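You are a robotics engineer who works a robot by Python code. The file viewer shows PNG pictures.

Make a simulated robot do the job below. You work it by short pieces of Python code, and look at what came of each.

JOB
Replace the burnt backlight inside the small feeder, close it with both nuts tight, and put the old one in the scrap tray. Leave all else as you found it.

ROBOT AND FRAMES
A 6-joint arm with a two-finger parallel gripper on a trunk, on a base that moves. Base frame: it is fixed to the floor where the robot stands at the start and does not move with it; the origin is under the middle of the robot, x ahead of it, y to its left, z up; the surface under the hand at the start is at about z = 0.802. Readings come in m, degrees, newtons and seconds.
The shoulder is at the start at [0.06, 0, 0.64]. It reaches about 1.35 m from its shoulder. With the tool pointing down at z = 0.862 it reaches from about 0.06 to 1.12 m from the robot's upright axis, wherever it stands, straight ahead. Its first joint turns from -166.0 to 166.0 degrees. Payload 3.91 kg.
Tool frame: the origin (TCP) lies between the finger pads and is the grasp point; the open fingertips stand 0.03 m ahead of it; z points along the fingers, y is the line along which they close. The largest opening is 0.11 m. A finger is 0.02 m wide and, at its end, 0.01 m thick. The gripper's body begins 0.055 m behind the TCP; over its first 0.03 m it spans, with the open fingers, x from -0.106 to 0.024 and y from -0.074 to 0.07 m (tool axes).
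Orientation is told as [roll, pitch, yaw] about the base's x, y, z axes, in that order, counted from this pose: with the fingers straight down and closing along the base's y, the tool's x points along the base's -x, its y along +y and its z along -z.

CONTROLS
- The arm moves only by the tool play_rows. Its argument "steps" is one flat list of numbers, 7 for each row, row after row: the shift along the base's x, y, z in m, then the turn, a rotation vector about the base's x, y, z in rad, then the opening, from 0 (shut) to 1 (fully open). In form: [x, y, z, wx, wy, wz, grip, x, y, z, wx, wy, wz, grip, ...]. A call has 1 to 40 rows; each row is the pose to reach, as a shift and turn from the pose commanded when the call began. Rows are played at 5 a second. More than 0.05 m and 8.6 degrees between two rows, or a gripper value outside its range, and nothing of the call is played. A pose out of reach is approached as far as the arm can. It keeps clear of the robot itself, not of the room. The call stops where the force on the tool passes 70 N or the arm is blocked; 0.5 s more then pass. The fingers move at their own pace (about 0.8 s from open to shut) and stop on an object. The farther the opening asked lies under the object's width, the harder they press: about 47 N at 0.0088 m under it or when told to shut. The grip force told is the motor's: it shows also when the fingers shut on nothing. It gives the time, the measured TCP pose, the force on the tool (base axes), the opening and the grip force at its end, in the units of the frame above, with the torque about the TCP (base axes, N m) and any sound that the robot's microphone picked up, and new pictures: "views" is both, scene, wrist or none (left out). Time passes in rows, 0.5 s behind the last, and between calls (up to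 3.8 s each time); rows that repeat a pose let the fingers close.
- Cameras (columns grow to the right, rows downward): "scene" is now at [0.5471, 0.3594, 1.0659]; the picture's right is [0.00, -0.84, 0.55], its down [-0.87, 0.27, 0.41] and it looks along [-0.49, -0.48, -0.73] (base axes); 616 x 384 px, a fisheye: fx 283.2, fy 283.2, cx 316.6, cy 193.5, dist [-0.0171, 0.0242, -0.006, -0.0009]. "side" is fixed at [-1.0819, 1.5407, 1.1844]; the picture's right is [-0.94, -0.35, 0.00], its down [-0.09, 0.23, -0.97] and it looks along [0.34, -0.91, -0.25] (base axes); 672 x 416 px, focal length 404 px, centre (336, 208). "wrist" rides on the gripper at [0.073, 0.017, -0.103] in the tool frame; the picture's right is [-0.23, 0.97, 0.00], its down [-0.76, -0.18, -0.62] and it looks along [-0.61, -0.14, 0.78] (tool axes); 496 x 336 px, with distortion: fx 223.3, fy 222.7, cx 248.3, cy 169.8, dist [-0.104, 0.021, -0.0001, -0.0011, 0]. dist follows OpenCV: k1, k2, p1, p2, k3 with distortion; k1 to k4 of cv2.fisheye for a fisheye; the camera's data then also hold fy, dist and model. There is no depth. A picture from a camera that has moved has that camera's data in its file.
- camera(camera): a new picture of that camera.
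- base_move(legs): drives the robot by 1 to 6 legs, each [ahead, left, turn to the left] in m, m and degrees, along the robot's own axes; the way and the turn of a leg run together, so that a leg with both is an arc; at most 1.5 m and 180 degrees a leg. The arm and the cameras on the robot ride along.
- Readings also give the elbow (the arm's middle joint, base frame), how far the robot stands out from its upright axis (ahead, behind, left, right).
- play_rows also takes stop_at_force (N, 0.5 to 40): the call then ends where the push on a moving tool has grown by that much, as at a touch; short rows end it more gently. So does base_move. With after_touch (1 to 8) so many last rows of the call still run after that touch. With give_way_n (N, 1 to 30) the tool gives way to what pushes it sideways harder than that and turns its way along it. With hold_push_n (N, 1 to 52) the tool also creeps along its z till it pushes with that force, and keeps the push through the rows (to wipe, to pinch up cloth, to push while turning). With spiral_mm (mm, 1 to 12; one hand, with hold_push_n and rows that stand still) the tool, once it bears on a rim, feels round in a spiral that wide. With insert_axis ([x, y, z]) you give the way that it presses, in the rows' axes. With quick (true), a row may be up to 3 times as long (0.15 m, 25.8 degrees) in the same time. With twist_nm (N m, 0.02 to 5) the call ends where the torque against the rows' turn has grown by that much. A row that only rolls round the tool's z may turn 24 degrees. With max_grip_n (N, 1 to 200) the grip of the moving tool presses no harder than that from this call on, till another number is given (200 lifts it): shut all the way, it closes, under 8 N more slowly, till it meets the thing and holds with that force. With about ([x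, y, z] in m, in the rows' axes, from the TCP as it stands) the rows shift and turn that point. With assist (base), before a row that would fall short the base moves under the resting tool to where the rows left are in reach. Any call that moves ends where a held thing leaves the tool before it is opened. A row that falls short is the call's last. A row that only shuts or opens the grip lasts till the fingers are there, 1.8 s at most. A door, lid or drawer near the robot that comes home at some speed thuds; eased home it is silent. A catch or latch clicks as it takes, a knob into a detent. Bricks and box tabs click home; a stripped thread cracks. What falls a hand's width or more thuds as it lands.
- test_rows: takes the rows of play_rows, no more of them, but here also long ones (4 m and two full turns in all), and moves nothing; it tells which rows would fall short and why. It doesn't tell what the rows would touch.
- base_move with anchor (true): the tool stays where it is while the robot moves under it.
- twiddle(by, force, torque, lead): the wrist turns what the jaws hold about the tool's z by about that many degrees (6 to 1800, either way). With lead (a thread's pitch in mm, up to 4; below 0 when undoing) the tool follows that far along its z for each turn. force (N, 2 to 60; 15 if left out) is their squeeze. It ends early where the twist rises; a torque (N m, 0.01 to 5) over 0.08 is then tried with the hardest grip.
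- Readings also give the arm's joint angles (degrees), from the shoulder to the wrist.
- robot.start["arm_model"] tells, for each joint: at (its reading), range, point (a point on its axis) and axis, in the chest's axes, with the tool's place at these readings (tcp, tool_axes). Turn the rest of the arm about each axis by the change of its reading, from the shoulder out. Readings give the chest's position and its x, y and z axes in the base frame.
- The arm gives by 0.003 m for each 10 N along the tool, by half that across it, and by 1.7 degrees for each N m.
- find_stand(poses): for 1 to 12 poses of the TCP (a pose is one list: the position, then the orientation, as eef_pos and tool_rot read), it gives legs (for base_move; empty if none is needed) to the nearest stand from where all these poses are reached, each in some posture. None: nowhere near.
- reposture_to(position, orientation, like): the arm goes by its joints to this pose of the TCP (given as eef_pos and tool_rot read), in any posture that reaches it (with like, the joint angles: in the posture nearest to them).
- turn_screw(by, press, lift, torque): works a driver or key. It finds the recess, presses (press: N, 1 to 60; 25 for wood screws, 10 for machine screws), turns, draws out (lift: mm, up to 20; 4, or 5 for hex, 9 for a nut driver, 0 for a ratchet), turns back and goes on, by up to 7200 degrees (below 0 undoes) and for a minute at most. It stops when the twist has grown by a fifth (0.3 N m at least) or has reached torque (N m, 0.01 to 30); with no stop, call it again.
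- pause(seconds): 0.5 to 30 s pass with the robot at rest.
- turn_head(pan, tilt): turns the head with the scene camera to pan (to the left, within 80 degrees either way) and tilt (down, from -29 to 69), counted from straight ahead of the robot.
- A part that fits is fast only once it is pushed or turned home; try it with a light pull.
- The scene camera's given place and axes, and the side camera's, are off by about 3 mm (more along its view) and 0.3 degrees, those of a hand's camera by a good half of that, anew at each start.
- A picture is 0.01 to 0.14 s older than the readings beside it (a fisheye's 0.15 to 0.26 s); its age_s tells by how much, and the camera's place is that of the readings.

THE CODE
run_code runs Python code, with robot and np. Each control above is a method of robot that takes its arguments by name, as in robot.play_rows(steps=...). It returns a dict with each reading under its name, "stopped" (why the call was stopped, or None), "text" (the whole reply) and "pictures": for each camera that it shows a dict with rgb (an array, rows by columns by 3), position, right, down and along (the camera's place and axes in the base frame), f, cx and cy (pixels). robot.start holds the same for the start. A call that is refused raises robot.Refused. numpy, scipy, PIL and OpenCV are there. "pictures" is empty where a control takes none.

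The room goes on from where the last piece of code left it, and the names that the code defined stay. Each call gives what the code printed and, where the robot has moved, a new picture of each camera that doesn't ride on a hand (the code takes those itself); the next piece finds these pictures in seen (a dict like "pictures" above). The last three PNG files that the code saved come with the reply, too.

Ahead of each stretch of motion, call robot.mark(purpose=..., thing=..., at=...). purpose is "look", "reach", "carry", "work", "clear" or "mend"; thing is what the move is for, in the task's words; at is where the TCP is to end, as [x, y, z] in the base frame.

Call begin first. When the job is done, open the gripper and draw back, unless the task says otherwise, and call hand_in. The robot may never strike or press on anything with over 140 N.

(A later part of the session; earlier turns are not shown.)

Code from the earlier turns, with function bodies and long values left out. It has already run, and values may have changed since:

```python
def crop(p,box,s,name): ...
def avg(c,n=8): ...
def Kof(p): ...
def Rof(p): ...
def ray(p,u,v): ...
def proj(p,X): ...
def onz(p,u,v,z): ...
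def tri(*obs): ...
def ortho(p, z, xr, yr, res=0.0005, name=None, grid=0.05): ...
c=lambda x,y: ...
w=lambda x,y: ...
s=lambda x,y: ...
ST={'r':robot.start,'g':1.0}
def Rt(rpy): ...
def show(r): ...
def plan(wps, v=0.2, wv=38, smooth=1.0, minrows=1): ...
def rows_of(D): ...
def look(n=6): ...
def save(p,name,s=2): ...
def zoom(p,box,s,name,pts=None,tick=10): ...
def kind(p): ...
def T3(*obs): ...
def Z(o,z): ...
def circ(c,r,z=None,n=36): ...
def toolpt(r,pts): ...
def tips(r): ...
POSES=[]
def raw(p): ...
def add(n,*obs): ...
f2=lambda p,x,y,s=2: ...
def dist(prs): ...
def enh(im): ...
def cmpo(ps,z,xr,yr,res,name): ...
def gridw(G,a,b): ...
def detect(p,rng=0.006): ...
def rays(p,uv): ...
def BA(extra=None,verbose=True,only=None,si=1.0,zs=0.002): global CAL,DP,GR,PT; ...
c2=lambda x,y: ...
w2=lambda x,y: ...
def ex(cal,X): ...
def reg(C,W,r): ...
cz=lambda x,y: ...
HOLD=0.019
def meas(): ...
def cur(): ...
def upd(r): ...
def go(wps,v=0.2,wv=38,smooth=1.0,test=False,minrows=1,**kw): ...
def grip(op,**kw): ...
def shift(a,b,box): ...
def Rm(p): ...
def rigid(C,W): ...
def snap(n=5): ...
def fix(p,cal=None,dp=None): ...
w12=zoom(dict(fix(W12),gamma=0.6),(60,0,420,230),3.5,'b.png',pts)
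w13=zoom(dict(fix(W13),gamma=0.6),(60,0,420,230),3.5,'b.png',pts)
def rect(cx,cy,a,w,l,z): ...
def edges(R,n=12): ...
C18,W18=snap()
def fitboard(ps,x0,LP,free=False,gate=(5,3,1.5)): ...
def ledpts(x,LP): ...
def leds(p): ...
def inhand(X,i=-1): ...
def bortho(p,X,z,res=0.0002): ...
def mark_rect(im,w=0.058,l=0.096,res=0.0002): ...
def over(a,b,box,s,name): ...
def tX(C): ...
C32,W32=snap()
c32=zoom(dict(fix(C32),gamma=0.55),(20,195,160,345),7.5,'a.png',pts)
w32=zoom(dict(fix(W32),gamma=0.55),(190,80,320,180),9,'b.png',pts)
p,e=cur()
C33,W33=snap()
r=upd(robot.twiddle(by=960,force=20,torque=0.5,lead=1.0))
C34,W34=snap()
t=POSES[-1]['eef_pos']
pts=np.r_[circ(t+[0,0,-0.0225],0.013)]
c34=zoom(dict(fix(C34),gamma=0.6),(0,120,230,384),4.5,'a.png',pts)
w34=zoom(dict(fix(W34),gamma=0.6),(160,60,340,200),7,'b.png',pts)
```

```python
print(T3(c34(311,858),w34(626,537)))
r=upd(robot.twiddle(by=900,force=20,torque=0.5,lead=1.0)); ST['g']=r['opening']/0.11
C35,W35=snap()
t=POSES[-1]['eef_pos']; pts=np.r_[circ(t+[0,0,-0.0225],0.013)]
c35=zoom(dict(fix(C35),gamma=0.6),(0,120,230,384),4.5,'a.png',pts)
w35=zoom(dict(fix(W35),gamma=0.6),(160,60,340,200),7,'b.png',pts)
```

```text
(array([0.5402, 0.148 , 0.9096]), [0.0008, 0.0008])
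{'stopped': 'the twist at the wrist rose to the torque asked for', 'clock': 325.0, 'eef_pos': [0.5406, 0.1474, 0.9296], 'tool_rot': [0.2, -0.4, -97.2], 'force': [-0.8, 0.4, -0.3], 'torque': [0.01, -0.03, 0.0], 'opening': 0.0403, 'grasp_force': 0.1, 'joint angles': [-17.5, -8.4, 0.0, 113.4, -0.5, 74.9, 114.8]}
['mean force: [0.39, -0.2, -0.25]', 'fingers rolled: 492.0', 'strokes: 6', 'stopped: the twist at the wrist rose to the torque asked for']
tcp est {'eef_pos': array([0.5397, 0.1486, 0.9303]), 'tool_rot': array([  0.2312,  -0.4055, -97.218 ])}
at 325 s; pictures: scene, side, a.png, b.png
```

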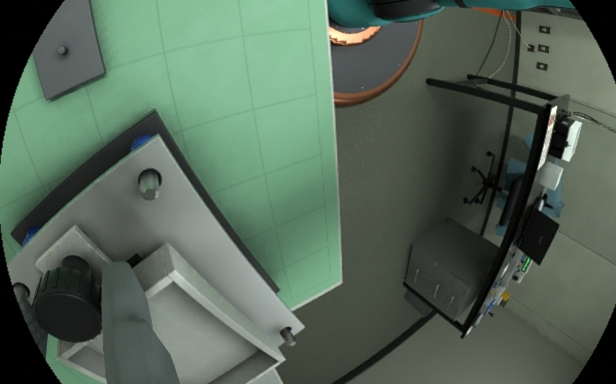

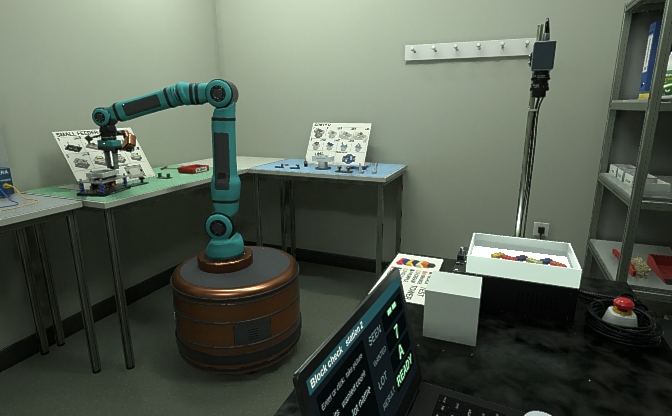

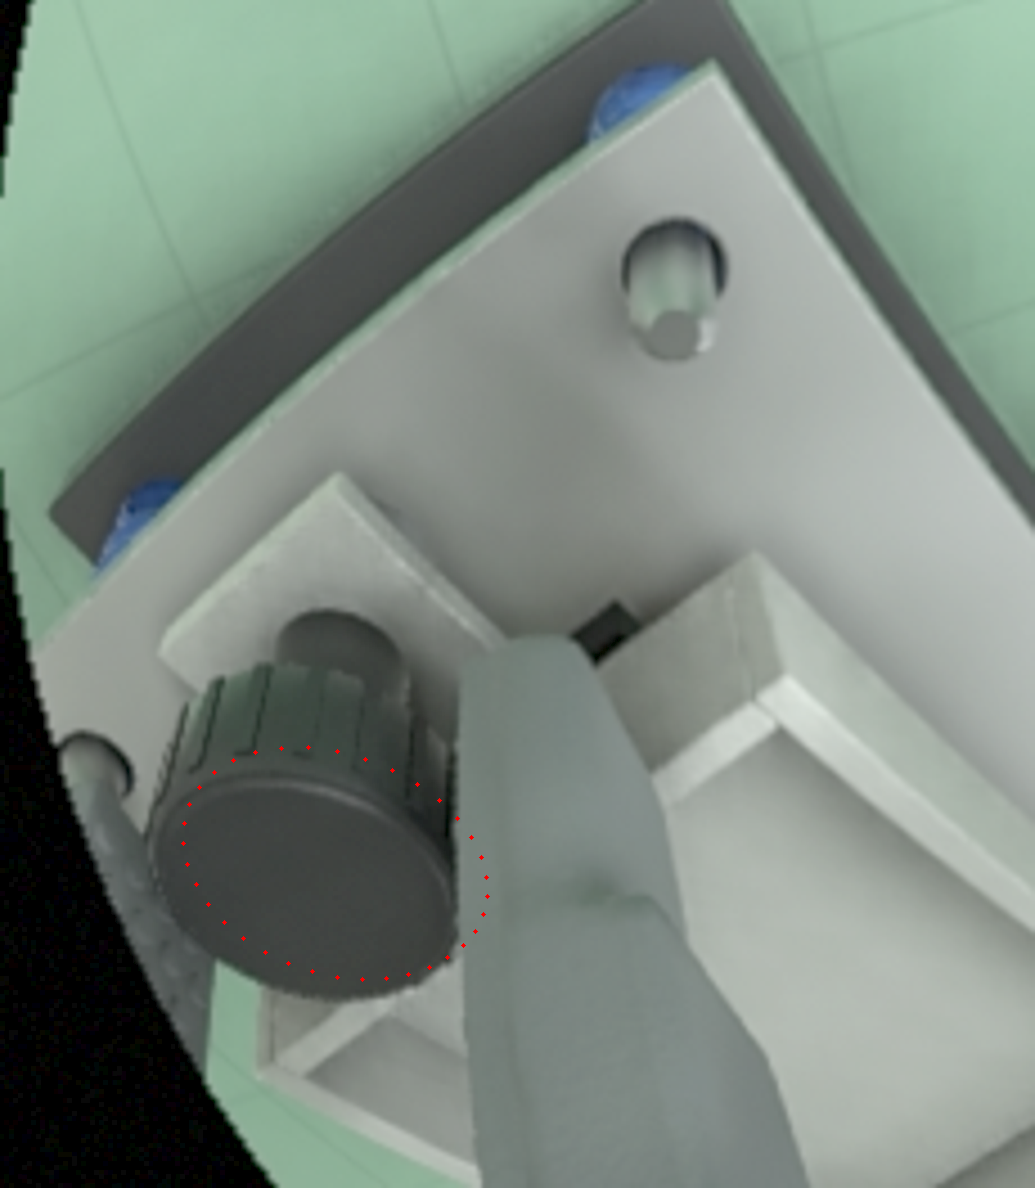

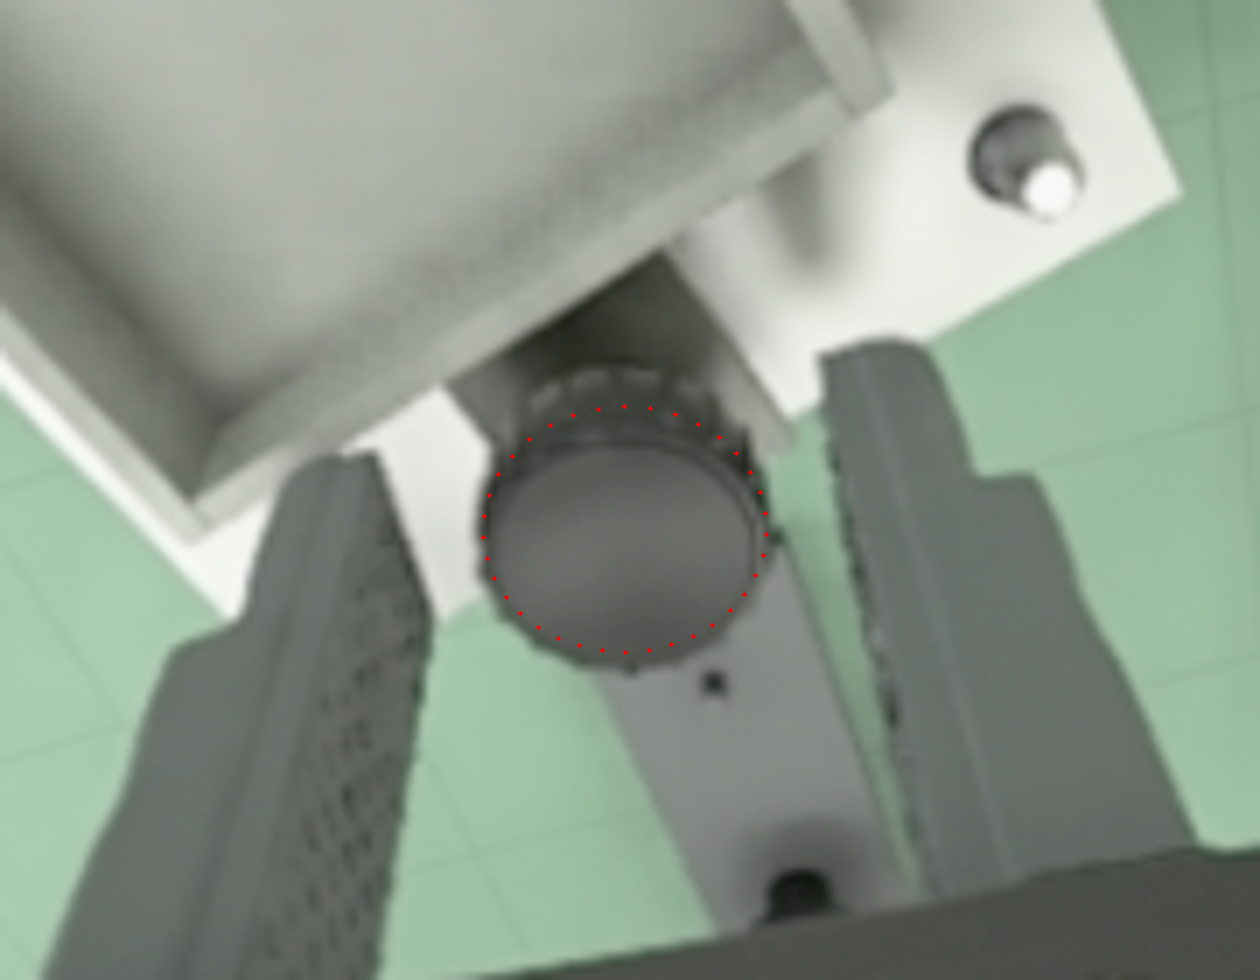

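```python
print('nut B',T3(c35(309,886),w35(622,551)))
print('t2',T3(c35(786,672),w35(189,546)),'t3',T3(c35(254,1076),w35(893,95)),'p3',T3(c35(14,668),w35(1184,193)))
print('nut A on pin',T3(f2(C18,719,568),f2(W18,207,432,2.5)),Z(w13(1204,64),0.835),Z(w12(1210,185),0.835))
nA=T3(f2(C18,719,568),f2(W18,207,432,2.5),w13(1204,64),w12(1210,185))[0]; print(nA)
p,e=cur()
robot.mark(purpose='reach',thing='left nut on its pin',at=[float(nA[0]),float(nA[1]),0.858])
go([([p[0],p[1],0.96],e[2],0.04,0.08),([nA[0],nA[1]+0.02,0.955],-55,0.038),([nA[0],nA[1],0.91],-45,0.038),([nA[0],nA[1],0.88],-45,0.038,0.12),([nA[0],nA[1],0.8578],-45,0.036,0.05)])
```

```text
nut B (array([0.5401, 0.1476, 0.9098]), [0.001, 0.001])
t2 (array([0.4976, 0.1571, 0.8979]), [0.0008, 0.0008]) t3 (array([0.5744, 0.175 , 0.899 ]), [0.001, 0.001]) p3 (array([0.6026, 0.1424, 0.8556]), [0.0036, 0.0036])
nut A on pin (array([0.528 , 0.0035, 0.8337]), [0.0001, 0.0001]) [0.5256 0.004  0.835 ] [0.5251 0.0052 0.835 ]
[0.5261 0.0041 0.8347]
{'stopped': None, 'clock': 328.4, 'eef_pos': [0.5257, 0.0048, 0.8587], 'tool_rot': [0.2, -0.1, -44.7], 'force': [0.4, -0.6, 0.9], 'torque': [-0.01, 0.02, 0.0], 'opening': 0.037, 'grasp_force': 0.0, 'joint angles': [-0.6, -10.3, 0.0, 122.8, 0.0, 67.1, 45.3]}
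["joints allow a turn about the tool's z of: [120.0, -210.0]"]
at 328 s; pictures: scene, side
```

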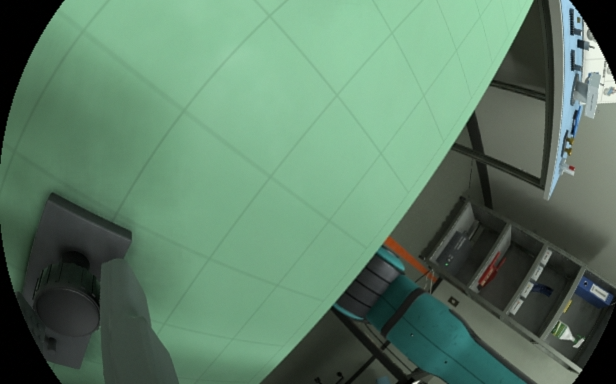

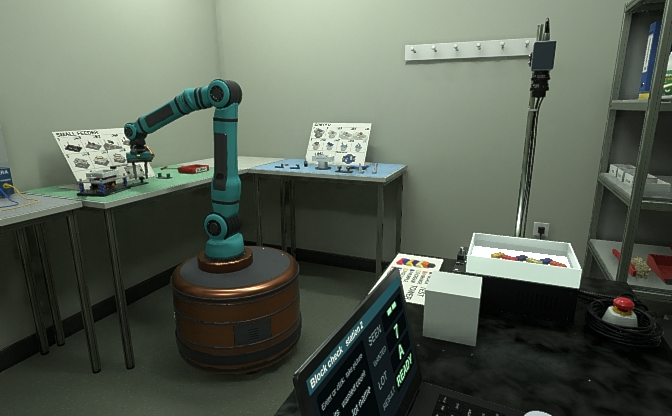

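```python
C36,W36=snap()
t=POSES[-1]['eef_pos']; pts=circ([t[0],t[1],0.835],0.013)
c36=zoom(dict(fix(C36),gamma=0.55),(0,220,170,384),6,'a.png',pts)
w36=zoom(dict(fix(W36),gamma=0.55),(190,80,320,180),9,'b.png',pts)
```

```text
tcp est {'eef_pos': array([0.5249, 0.0054, 0.8583]), 'tool_rot': array([  0.2219,  -0.1567, -44.7051])}
at 328 s; pictures: a.png, b.png
```

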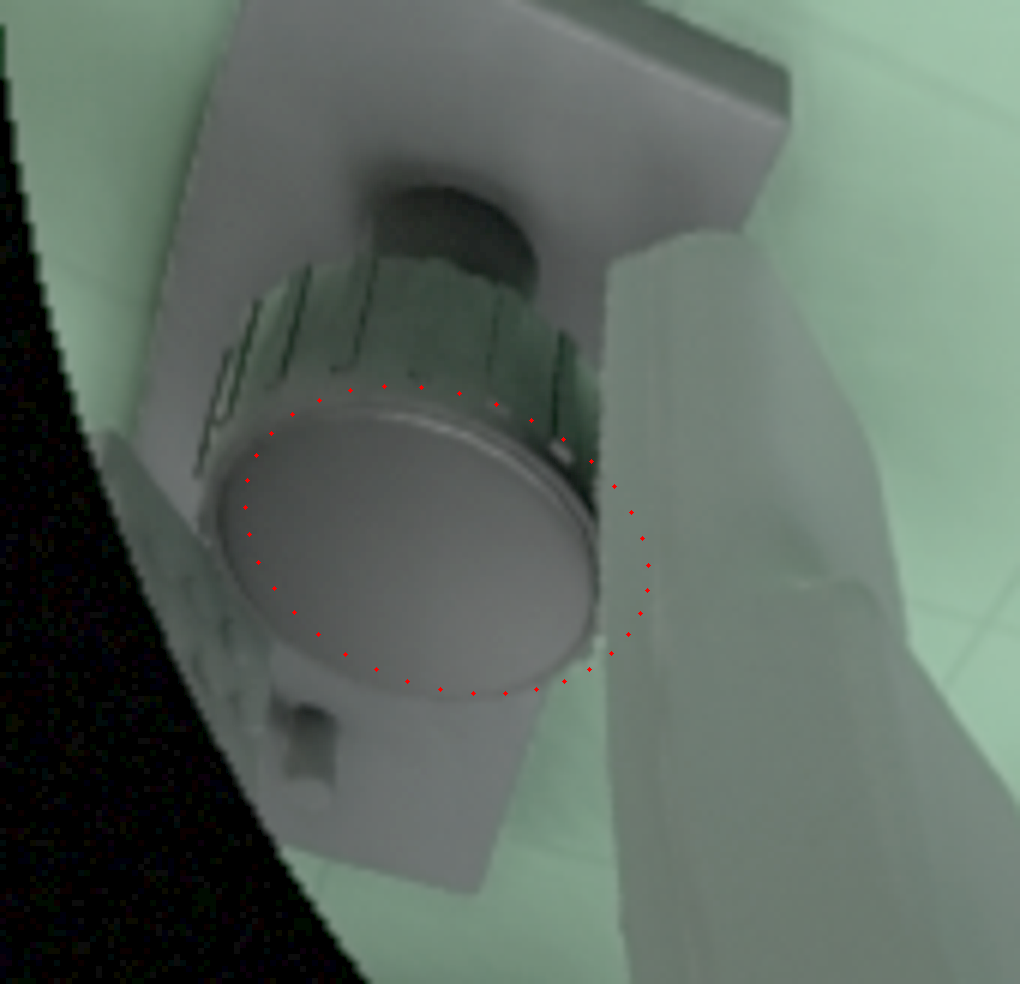

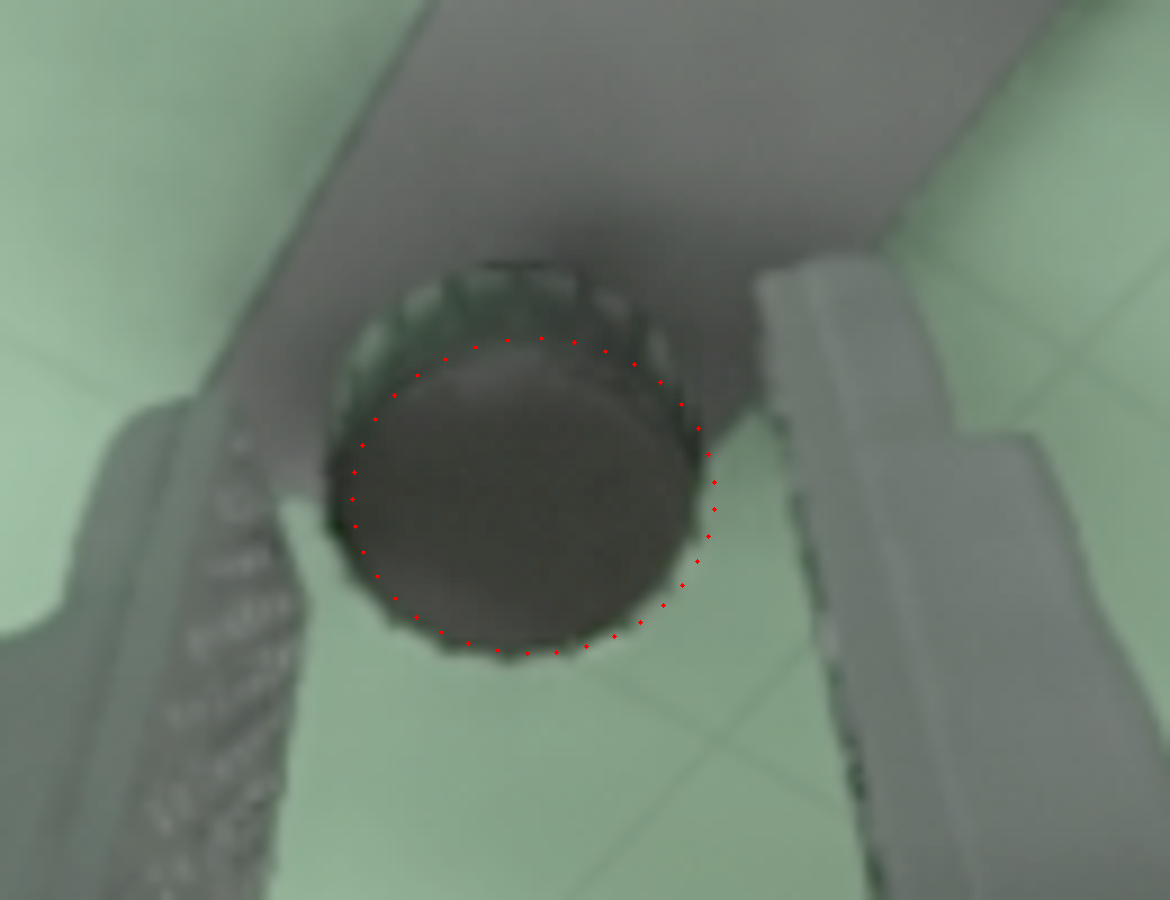

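```python
grip(HOLD,max_grip_n=30)
p,e=cur(); SA=np.array([0.5067,0.2922])
robot.mark(purpose='carry',thing='left nut onto its stud',at=[0.5067,0.2922,0.936])
go([(p+[0,0,0.015],-45,HOLD,0.05),([p[0],p[1],0.93],-42,HOLD,0.16),([p[0],p[1]+0.03,0.982],-28,HOLD,0.18),([*SA,0.982],28,HOLD,0.2),([*SA,0.951],30,HOLD,0.06)])
```

```text
{'stopped': None, 'clock': 329.4, 'eef_pos': [0.525, 0.0046, 0.8597], 'tool_rot': [0.1, 0.0, -44.7], 'force': [0.3, 0.3, -1.4], 'torque': [-0.02, -0.04, 0.02], 'opening': 0.0254, 'grasp_force': 28.0, 'joint angles': [-0.6, -10.3, 0.0, 122.8, 0.0, 67.3, 45.3]}
['mean force: [-0.1, 0.24, -0.05]', "joints allow a turn about the tool's z of: [120.0, -210.0]"]
{'stopped': None, 'clock': 333.2, 'eef_pos': [0.5071, 0.2943, 0.9518], 'tool_rot': [0.2, 0.2, 30.5], 'force': [0.9, 0.4, -0.5], 'torque': [-0.02, -0.01, 0.01], 'opening': 0.0254, 'grasp_force': 27.7, 'joint angles': [-33.5, -5.6, 0.0, 108.4, 0.1, 77.2, 3.1]}
["joints allow a turn about the tool's z of: [170.0, -170.0]"]
at 333 s; pictures: scene, side
```

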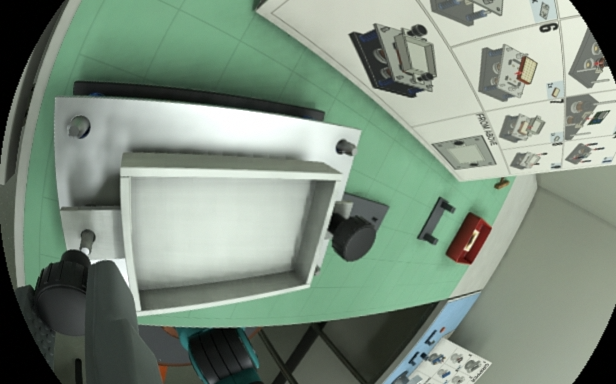

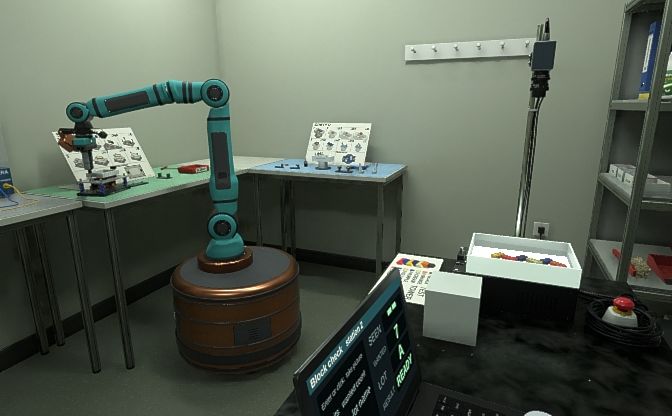

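```python
C37,W37=snap()
t=POSES[-1]['eef_pos']; pts=np.r_[circ(t+[0,0,-0.0225],0.013),circ(t+[0,0,-0.0505],0.0065,n=16),circ([t[0],t[1],0.882],0.003,n=12),circ([t[0],t[1],0.892],0.003,n=12)]
c37=zoom(dict(fix(C37),gamma=0.55),(20,195,160,345),7.5,'a.png',pts)
w37=zoom(dict(fix(W37),gamma=0.55),(190,80,320,180),9,'b.png',pts)
```

```text
tcp est {'eef_pos': array([0.5055, 0.2945, 0.9517]), 'tool_rot': array([ 0.1223,  0.2207, 30.3894])}
at 333 s; pictures: a.png, b.png
```

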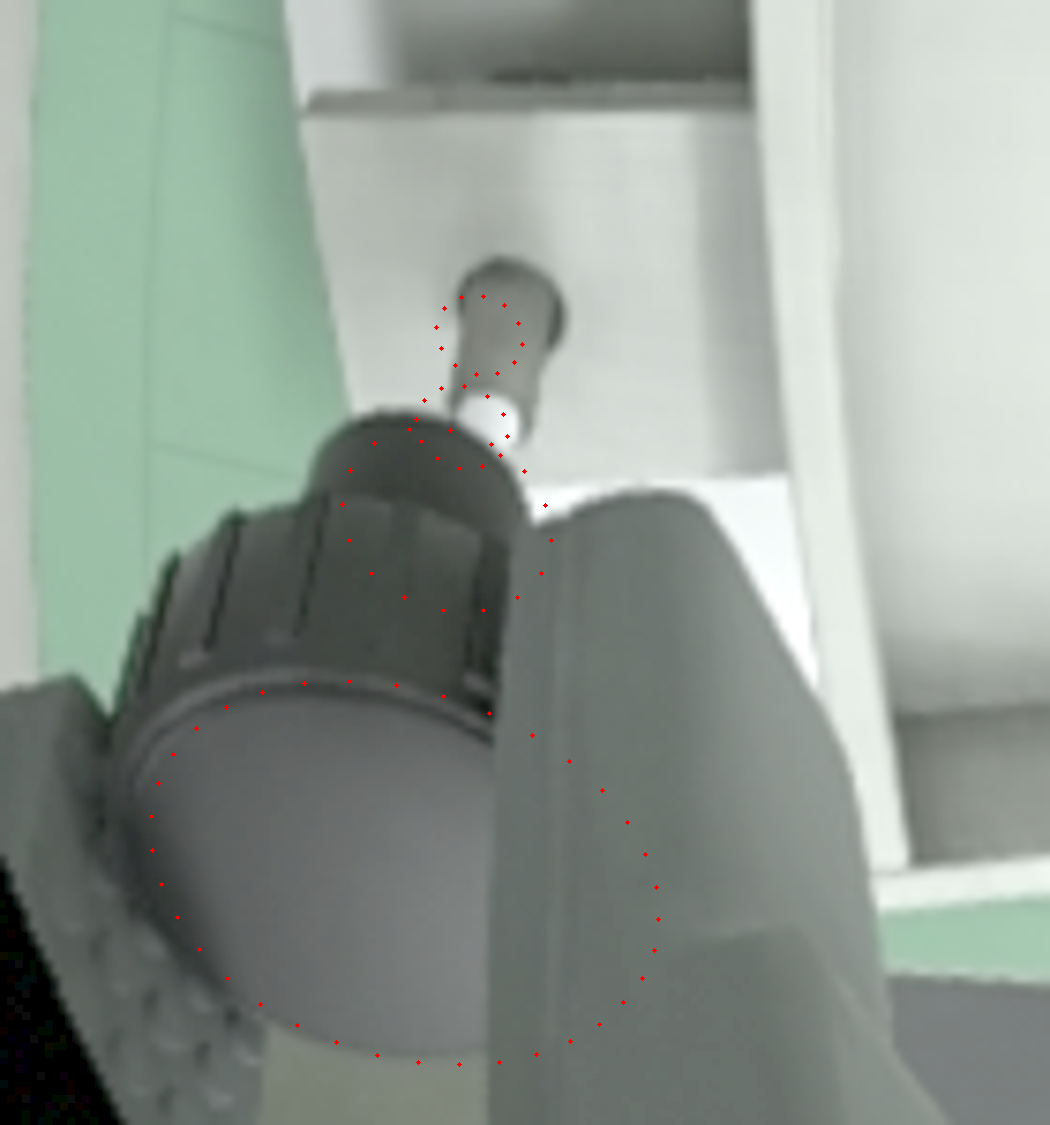

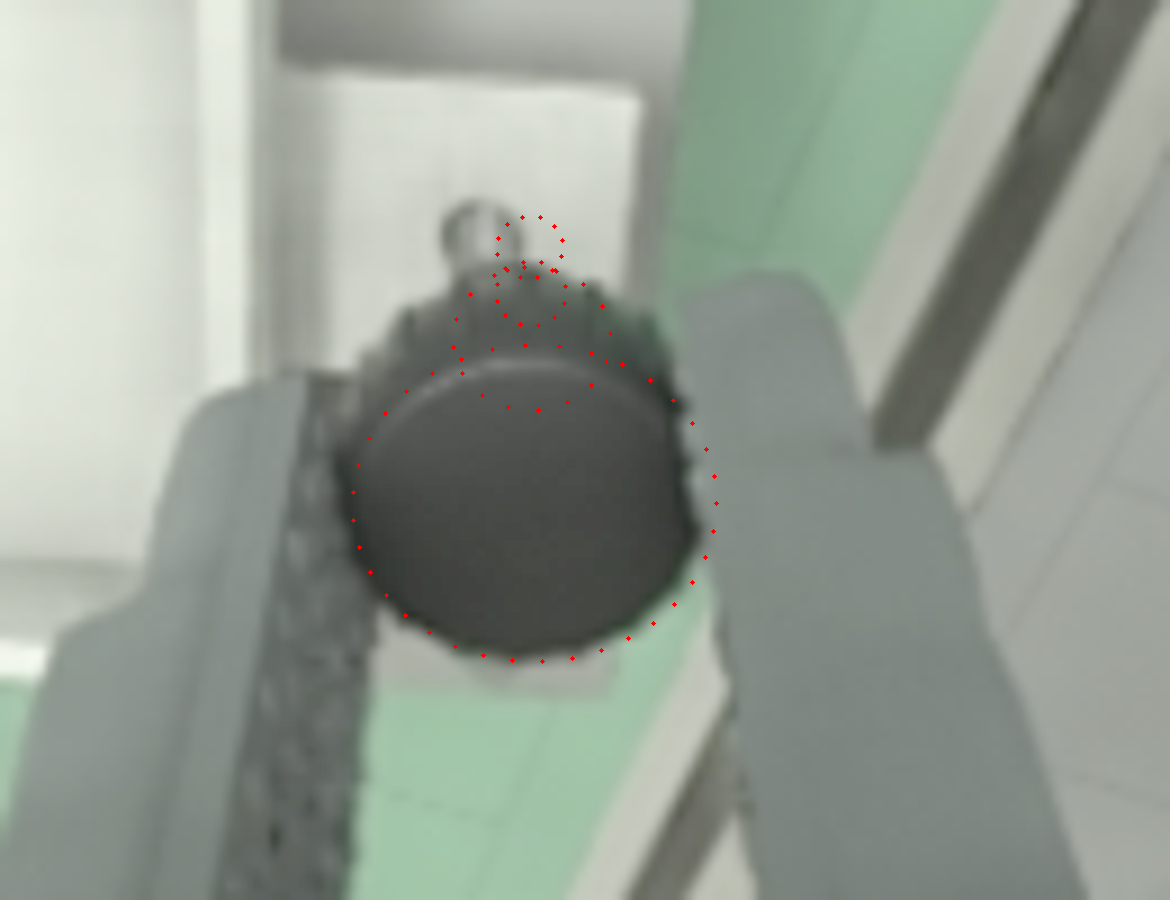

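```python
t=POSES[-1]['eef_pos']; t32=POSES[C32['pid']]['eef_pos']
dw=Z(w37(484,236),0.881)-Z(w37(517,505),t[2]-0.0235); dc=Z(c37(488,423),0.893)-Z(c37(378,862),t[2]-0.0235)
print('wrist',dw,'fisheye',dc)
print('at B: wrist',Z(w32(527,243),0.881)-Z(w32(517,505),t32[2]-0.0235),'fisheye',Z(c32(447,432),0.893)-Z(c32(408,888),t32[2]-0.0235))
d=(dw+dc)/2; p,e=cur()
go([([p[0]+d[0],p[1]+d[1],0.9485],30,HOLD)],v=0.02,smooth=0.5)
C38,W38=snap()
t=POSES[-1]['eef_pos']; pts=np.r_[circ(t+[0,0,-0.0225],0.013),circ(t+[0,0,-0.0505],0.0065,n=16),circ([t[0],t[1],0.882],0.003,n=12),circ([t[0],t[1],0.892],0.003,n=12)]
c38=zoom(dict(fix(C38),gamma=0.55),(20,195,160,345),7.5,'a.png',pts)
w38=zoom(dict(fix(W38),gamma=0.55),(190,80,320,180),9,'b.png',pts)
```

```text
wrist [ 0.0002 -0.003  -0.0472] fisheye [ 0.0008 -0.0031 -0.0352]
at B: wrist [-0.0008 -0.0004 -0.0464] fisheye [-0.0002  0.002  -0.0344]
{'stopped': None, 'clock': 334.0, 'eef_pos': [0.5072, 0.2904, 0.9482], 'tool_rot': [0.2, 0.2, 30.5], 'force': [0.9, 0.2, 0.2], 'torque': [0.01, -0.01, 0.03], 'opening': 0.0254, 'grasp_force': 27.1, 'joint angles': [-33.1, -5.7, 0.0, 108.7, 0.1, 77.0, 2.7]}
["joints allow a turn about the tool's z of: [170.0, -170.0]"]
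tcp est {'eef_pos': array([0.5062, 0.2906, 0.9487]), 'tool_rot': array([ 0.1301,  0.2175, 30.3873])}
at 334 s; pictures: scene, side, a.png, b.png
```

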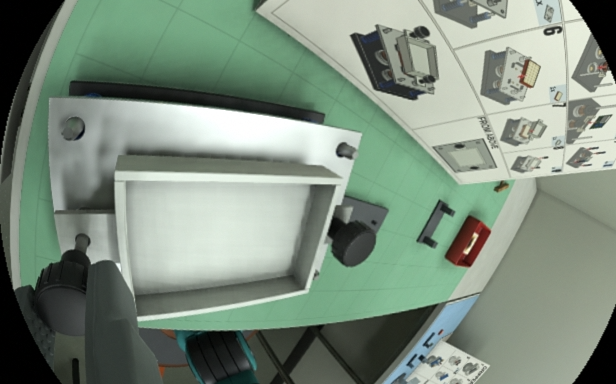

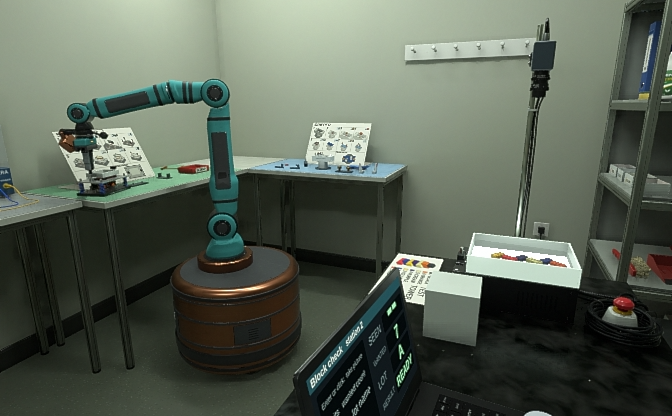

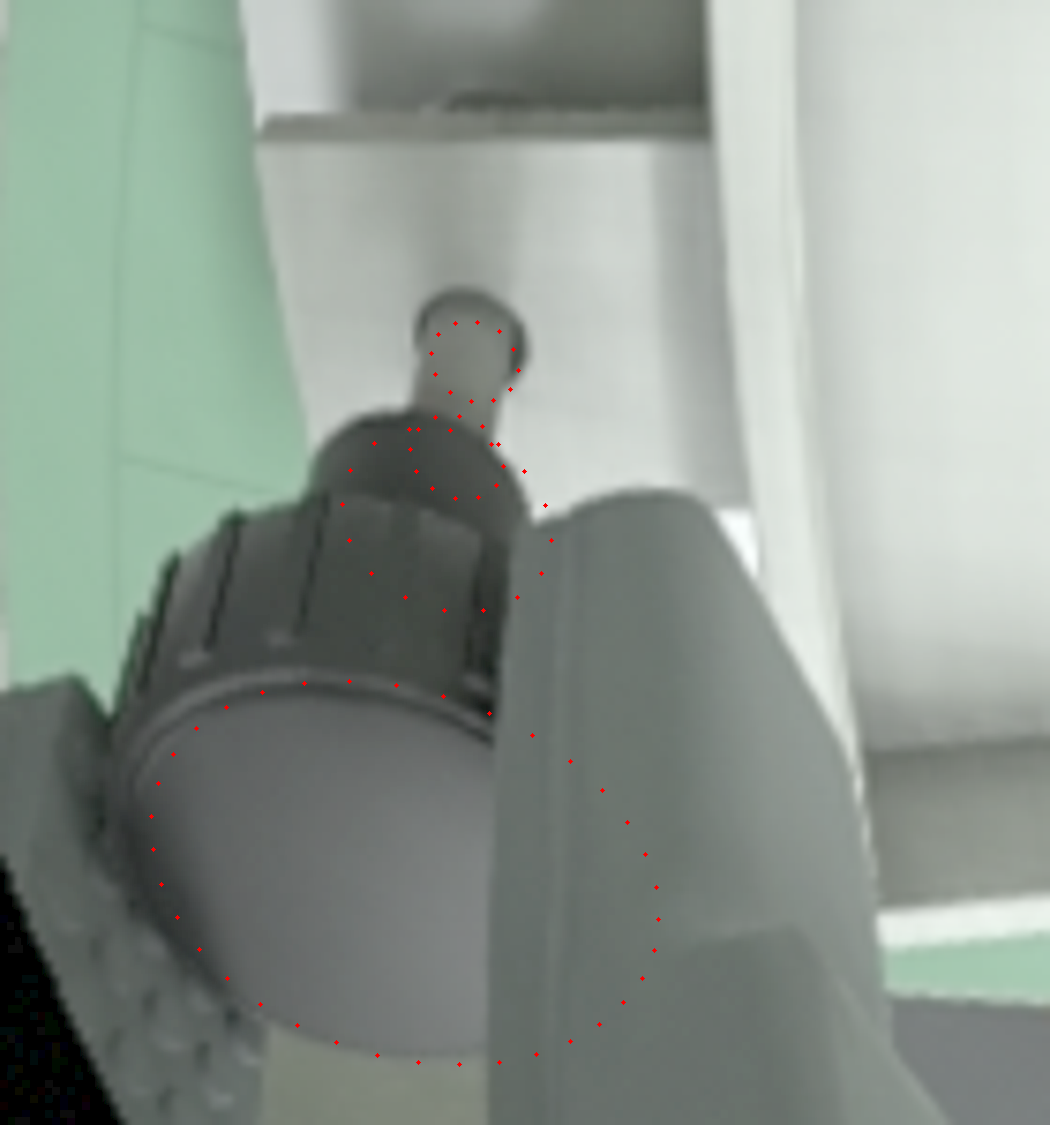

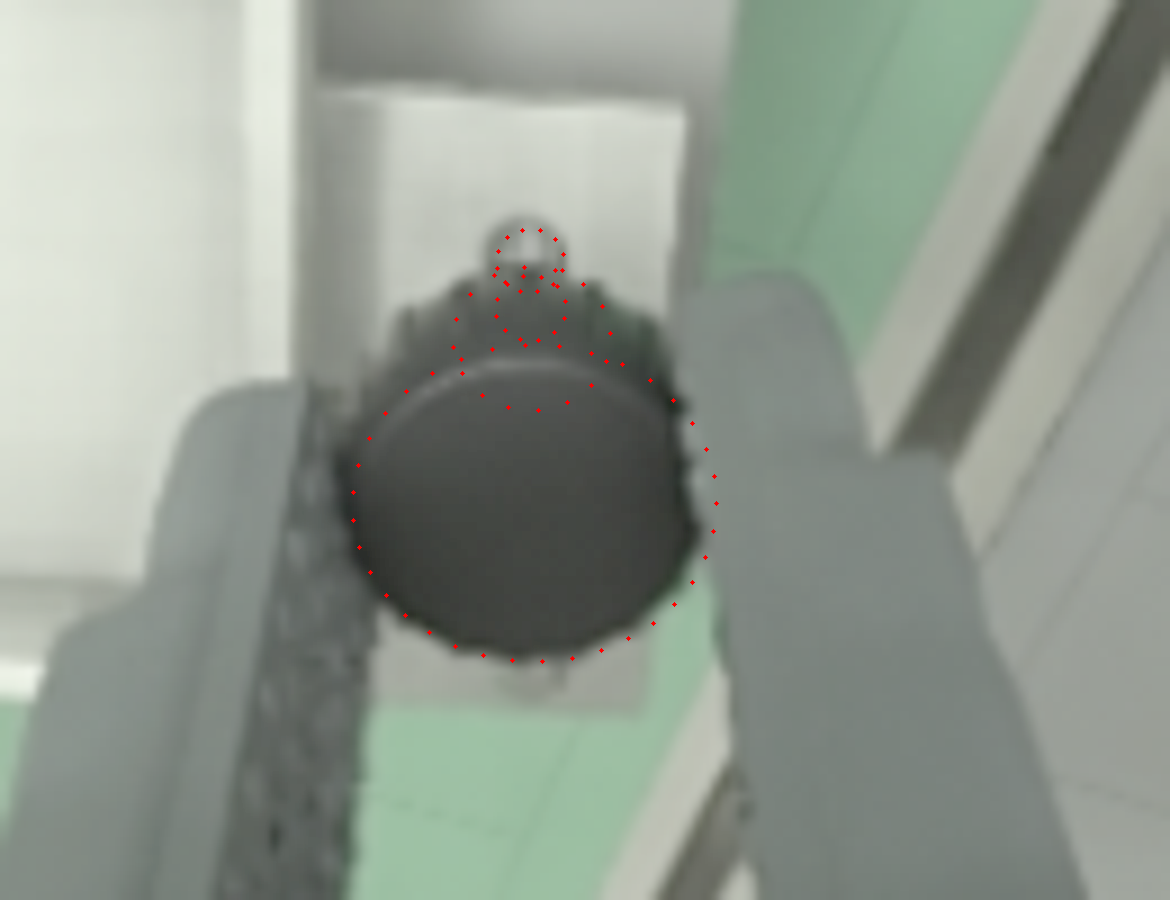

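```python
p,e=cur()
r=go([([p[0],p[1],0.931],30,HOLD)],v=0.012,stop_at_force=4)
if 0.933<meas()[0][2]<0.9395:
    robot.mark(purpose='work',thing='screw the left nut tight',at=[float(p[0]),float(p[1]),0.932])
    r=upd(robot.twiddle(by=1200,force=20,torque=0.5,lead=1.0)); ST['g']=r['opening']/0.11
C39,W39=snap()
t=POSES[-1]['eef_pos']; pts=np.r_[circ(t+[0,0,-0.0225],0.013)]
c39=zoom(dict(fix(C39),gamma=0.6),(0,120,230,384),4.5,'a.png',pts)
w39=zoom(dict(fix(W39),gamma=0.6),(160,60,340,200),7,'b.png',pts)
```

```text
{'stopped': "stopped in row 9: the force on the tool changed by as much as was asked; the commanded pose now lies on the row's line, as far along as the tool got", 'clock': 336.2, 'eef_pos': [0.507, 0.2916, 0.9352], 'tool_rot': [0.0, -0.3, 29.9], 'force': [0.1, -0.3, 1.2], 'torque': [-0.01, -0.05, 0.02], 'opening': 0.0254, 'grasp_force': 27.6, 'joint angles': [-33.1, -5.6, 0.0, 110.0, 0.0, 75.2, 3.3]}
["joints allow a turn about the tool's z of: [170.0, -170.0]", "stopped in row 9: the force on the tool changed by as much as was asked; the commanded pose now lies on the row's line, as far along as the tool got"]
{'stopped': None, 'clock': 384.5, 'eef_pos': [0.5062, 0.2906, 0.934], 'tool_rot': [0.5, -0.8, -90.4], 'force': [0.2, -0.5, 0.0], 'torque': [-0.02, 0.03, 0.01], 'opening': 0.0408, 'grasp_force': 0.1, 'joint angles': [-33.5, -5.5, 0.0, 110.1, -1.0, 75.3, 124.1]}
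['mean force: [0.16, 0.17, -0.78]', 'fingers rolled: 1200.0', 'strokes: 8']
tcp est {'eef_pos': array([0.5063, 0.2911, 0.9341]), 'tool_rot': array([  0.4801,  -0.7928, -90.4485])}
at 385 s; pictures: scene, side, a.png, b.png
```

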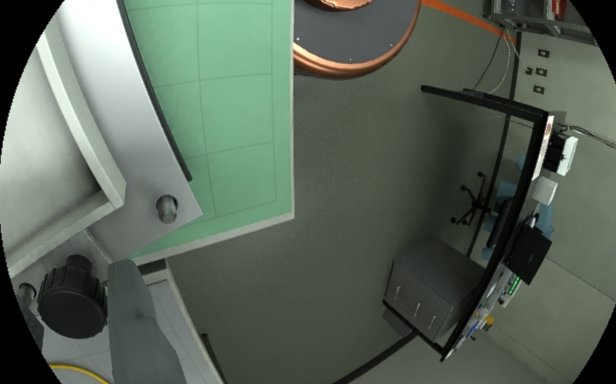

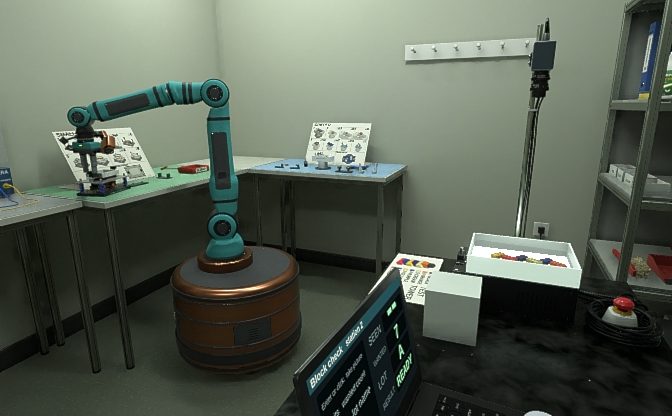

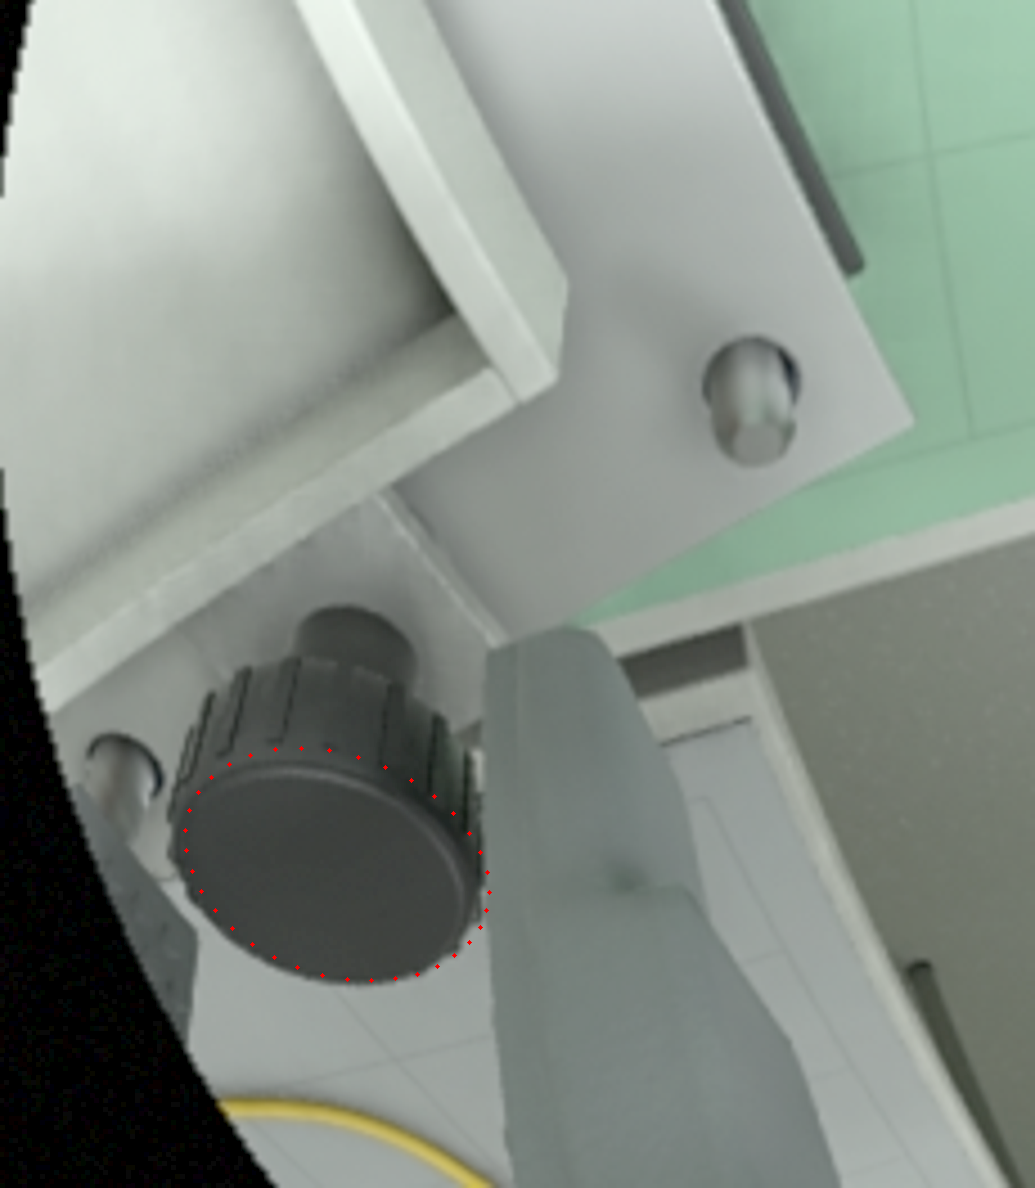

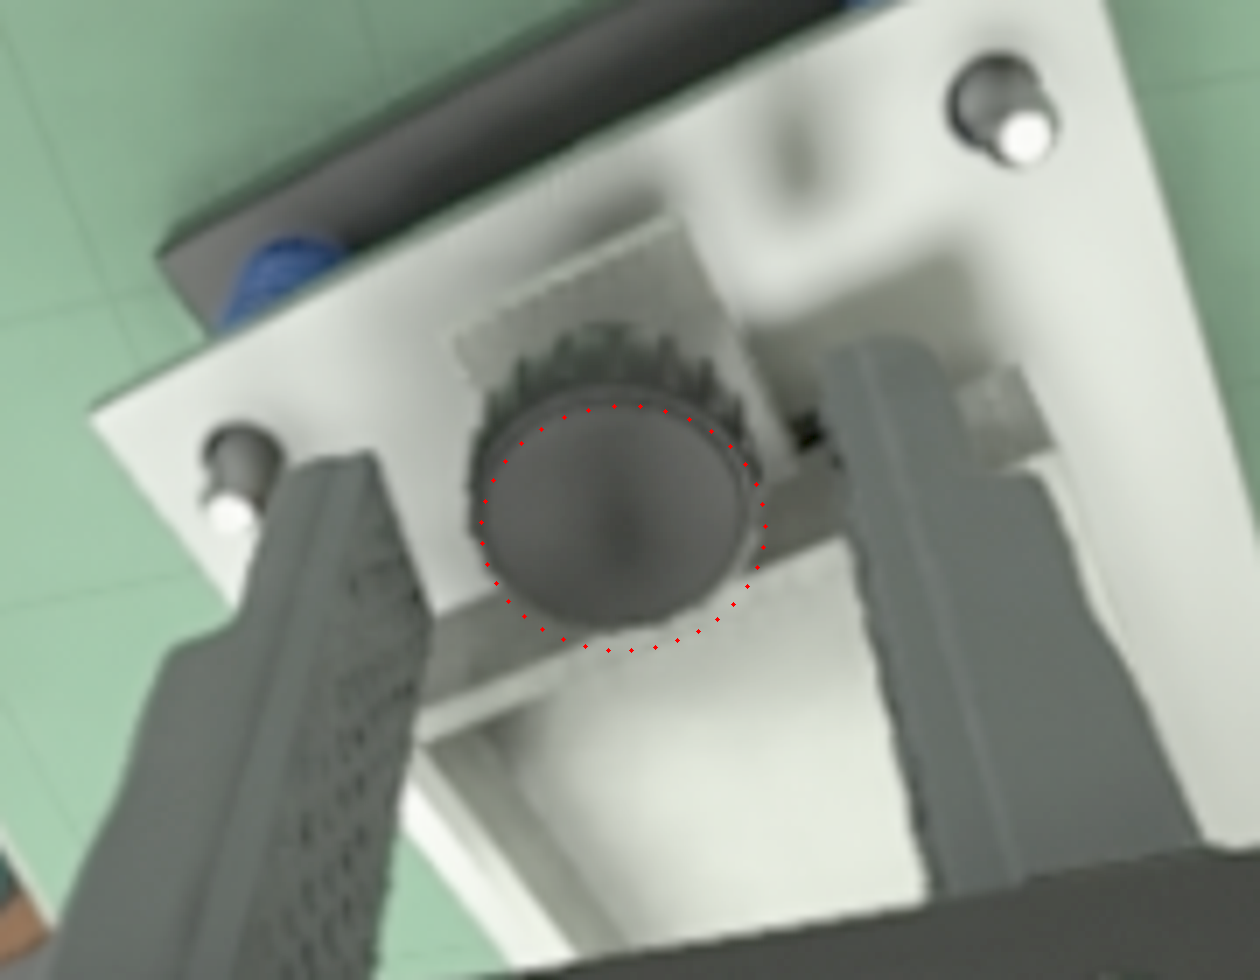

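```python
n=T3(c39(324,868),w39(612,510)); print(n,n[0]-t)
r=upd(robot.twiddle(by=720,force=20,torque=0.5,lead=1.0)); ST['g']=r['opening']/0.11
C40,W40=snap()
t=POSES[-1]['eef_pos']; pts=np.r_[circ(t+[0,0,-0.0225],0.013)]
c40=zoom(dict(fix(C40),gamma=0.6),(0,120,230,384),4.5,'a.png',pts)
w40=zoom(dict(fix(W40),gamma=0.6),(160,60,340,200),7,'b.png',pts)
```

```text
(array([0.5068, 0.2921, 0.9099]), [0.0013, 0.0013]) [ 0.0005  0.001  -0.0242]
{'stopped': 'the twist at the wrist rose to the torque asked for', 'clock': 412.8, 'eef_pos': [0.5084, 0.2932, 0.9327], 'tool_rot': [-0.3, -0.8, -17.8], 'force': [0.0, 0.7, -0.6], 'torque': [-0.03, 0.0, 0.02], 'opening': 0.0403, 'grasp_force': 0.1, 'joint angles': [-33.5, -5.4, 0.0, 110.2, -0.8, 74.9, 51.5]}
['mean force: [-0.51, -0.65, 0.07]', 'fingers rolled: 283.0', 'strokes: 5', 'stopped: the twist at the wrist rose to the torque asked for']
tcp est {'eef_pos': array([0.5069, 0.2932, 0.9326]), 'tool_rot': array([ -0.2967,  -0.7209, -17.8273])}
at 413 s; pictures: scene, side, a.png, b.png
```

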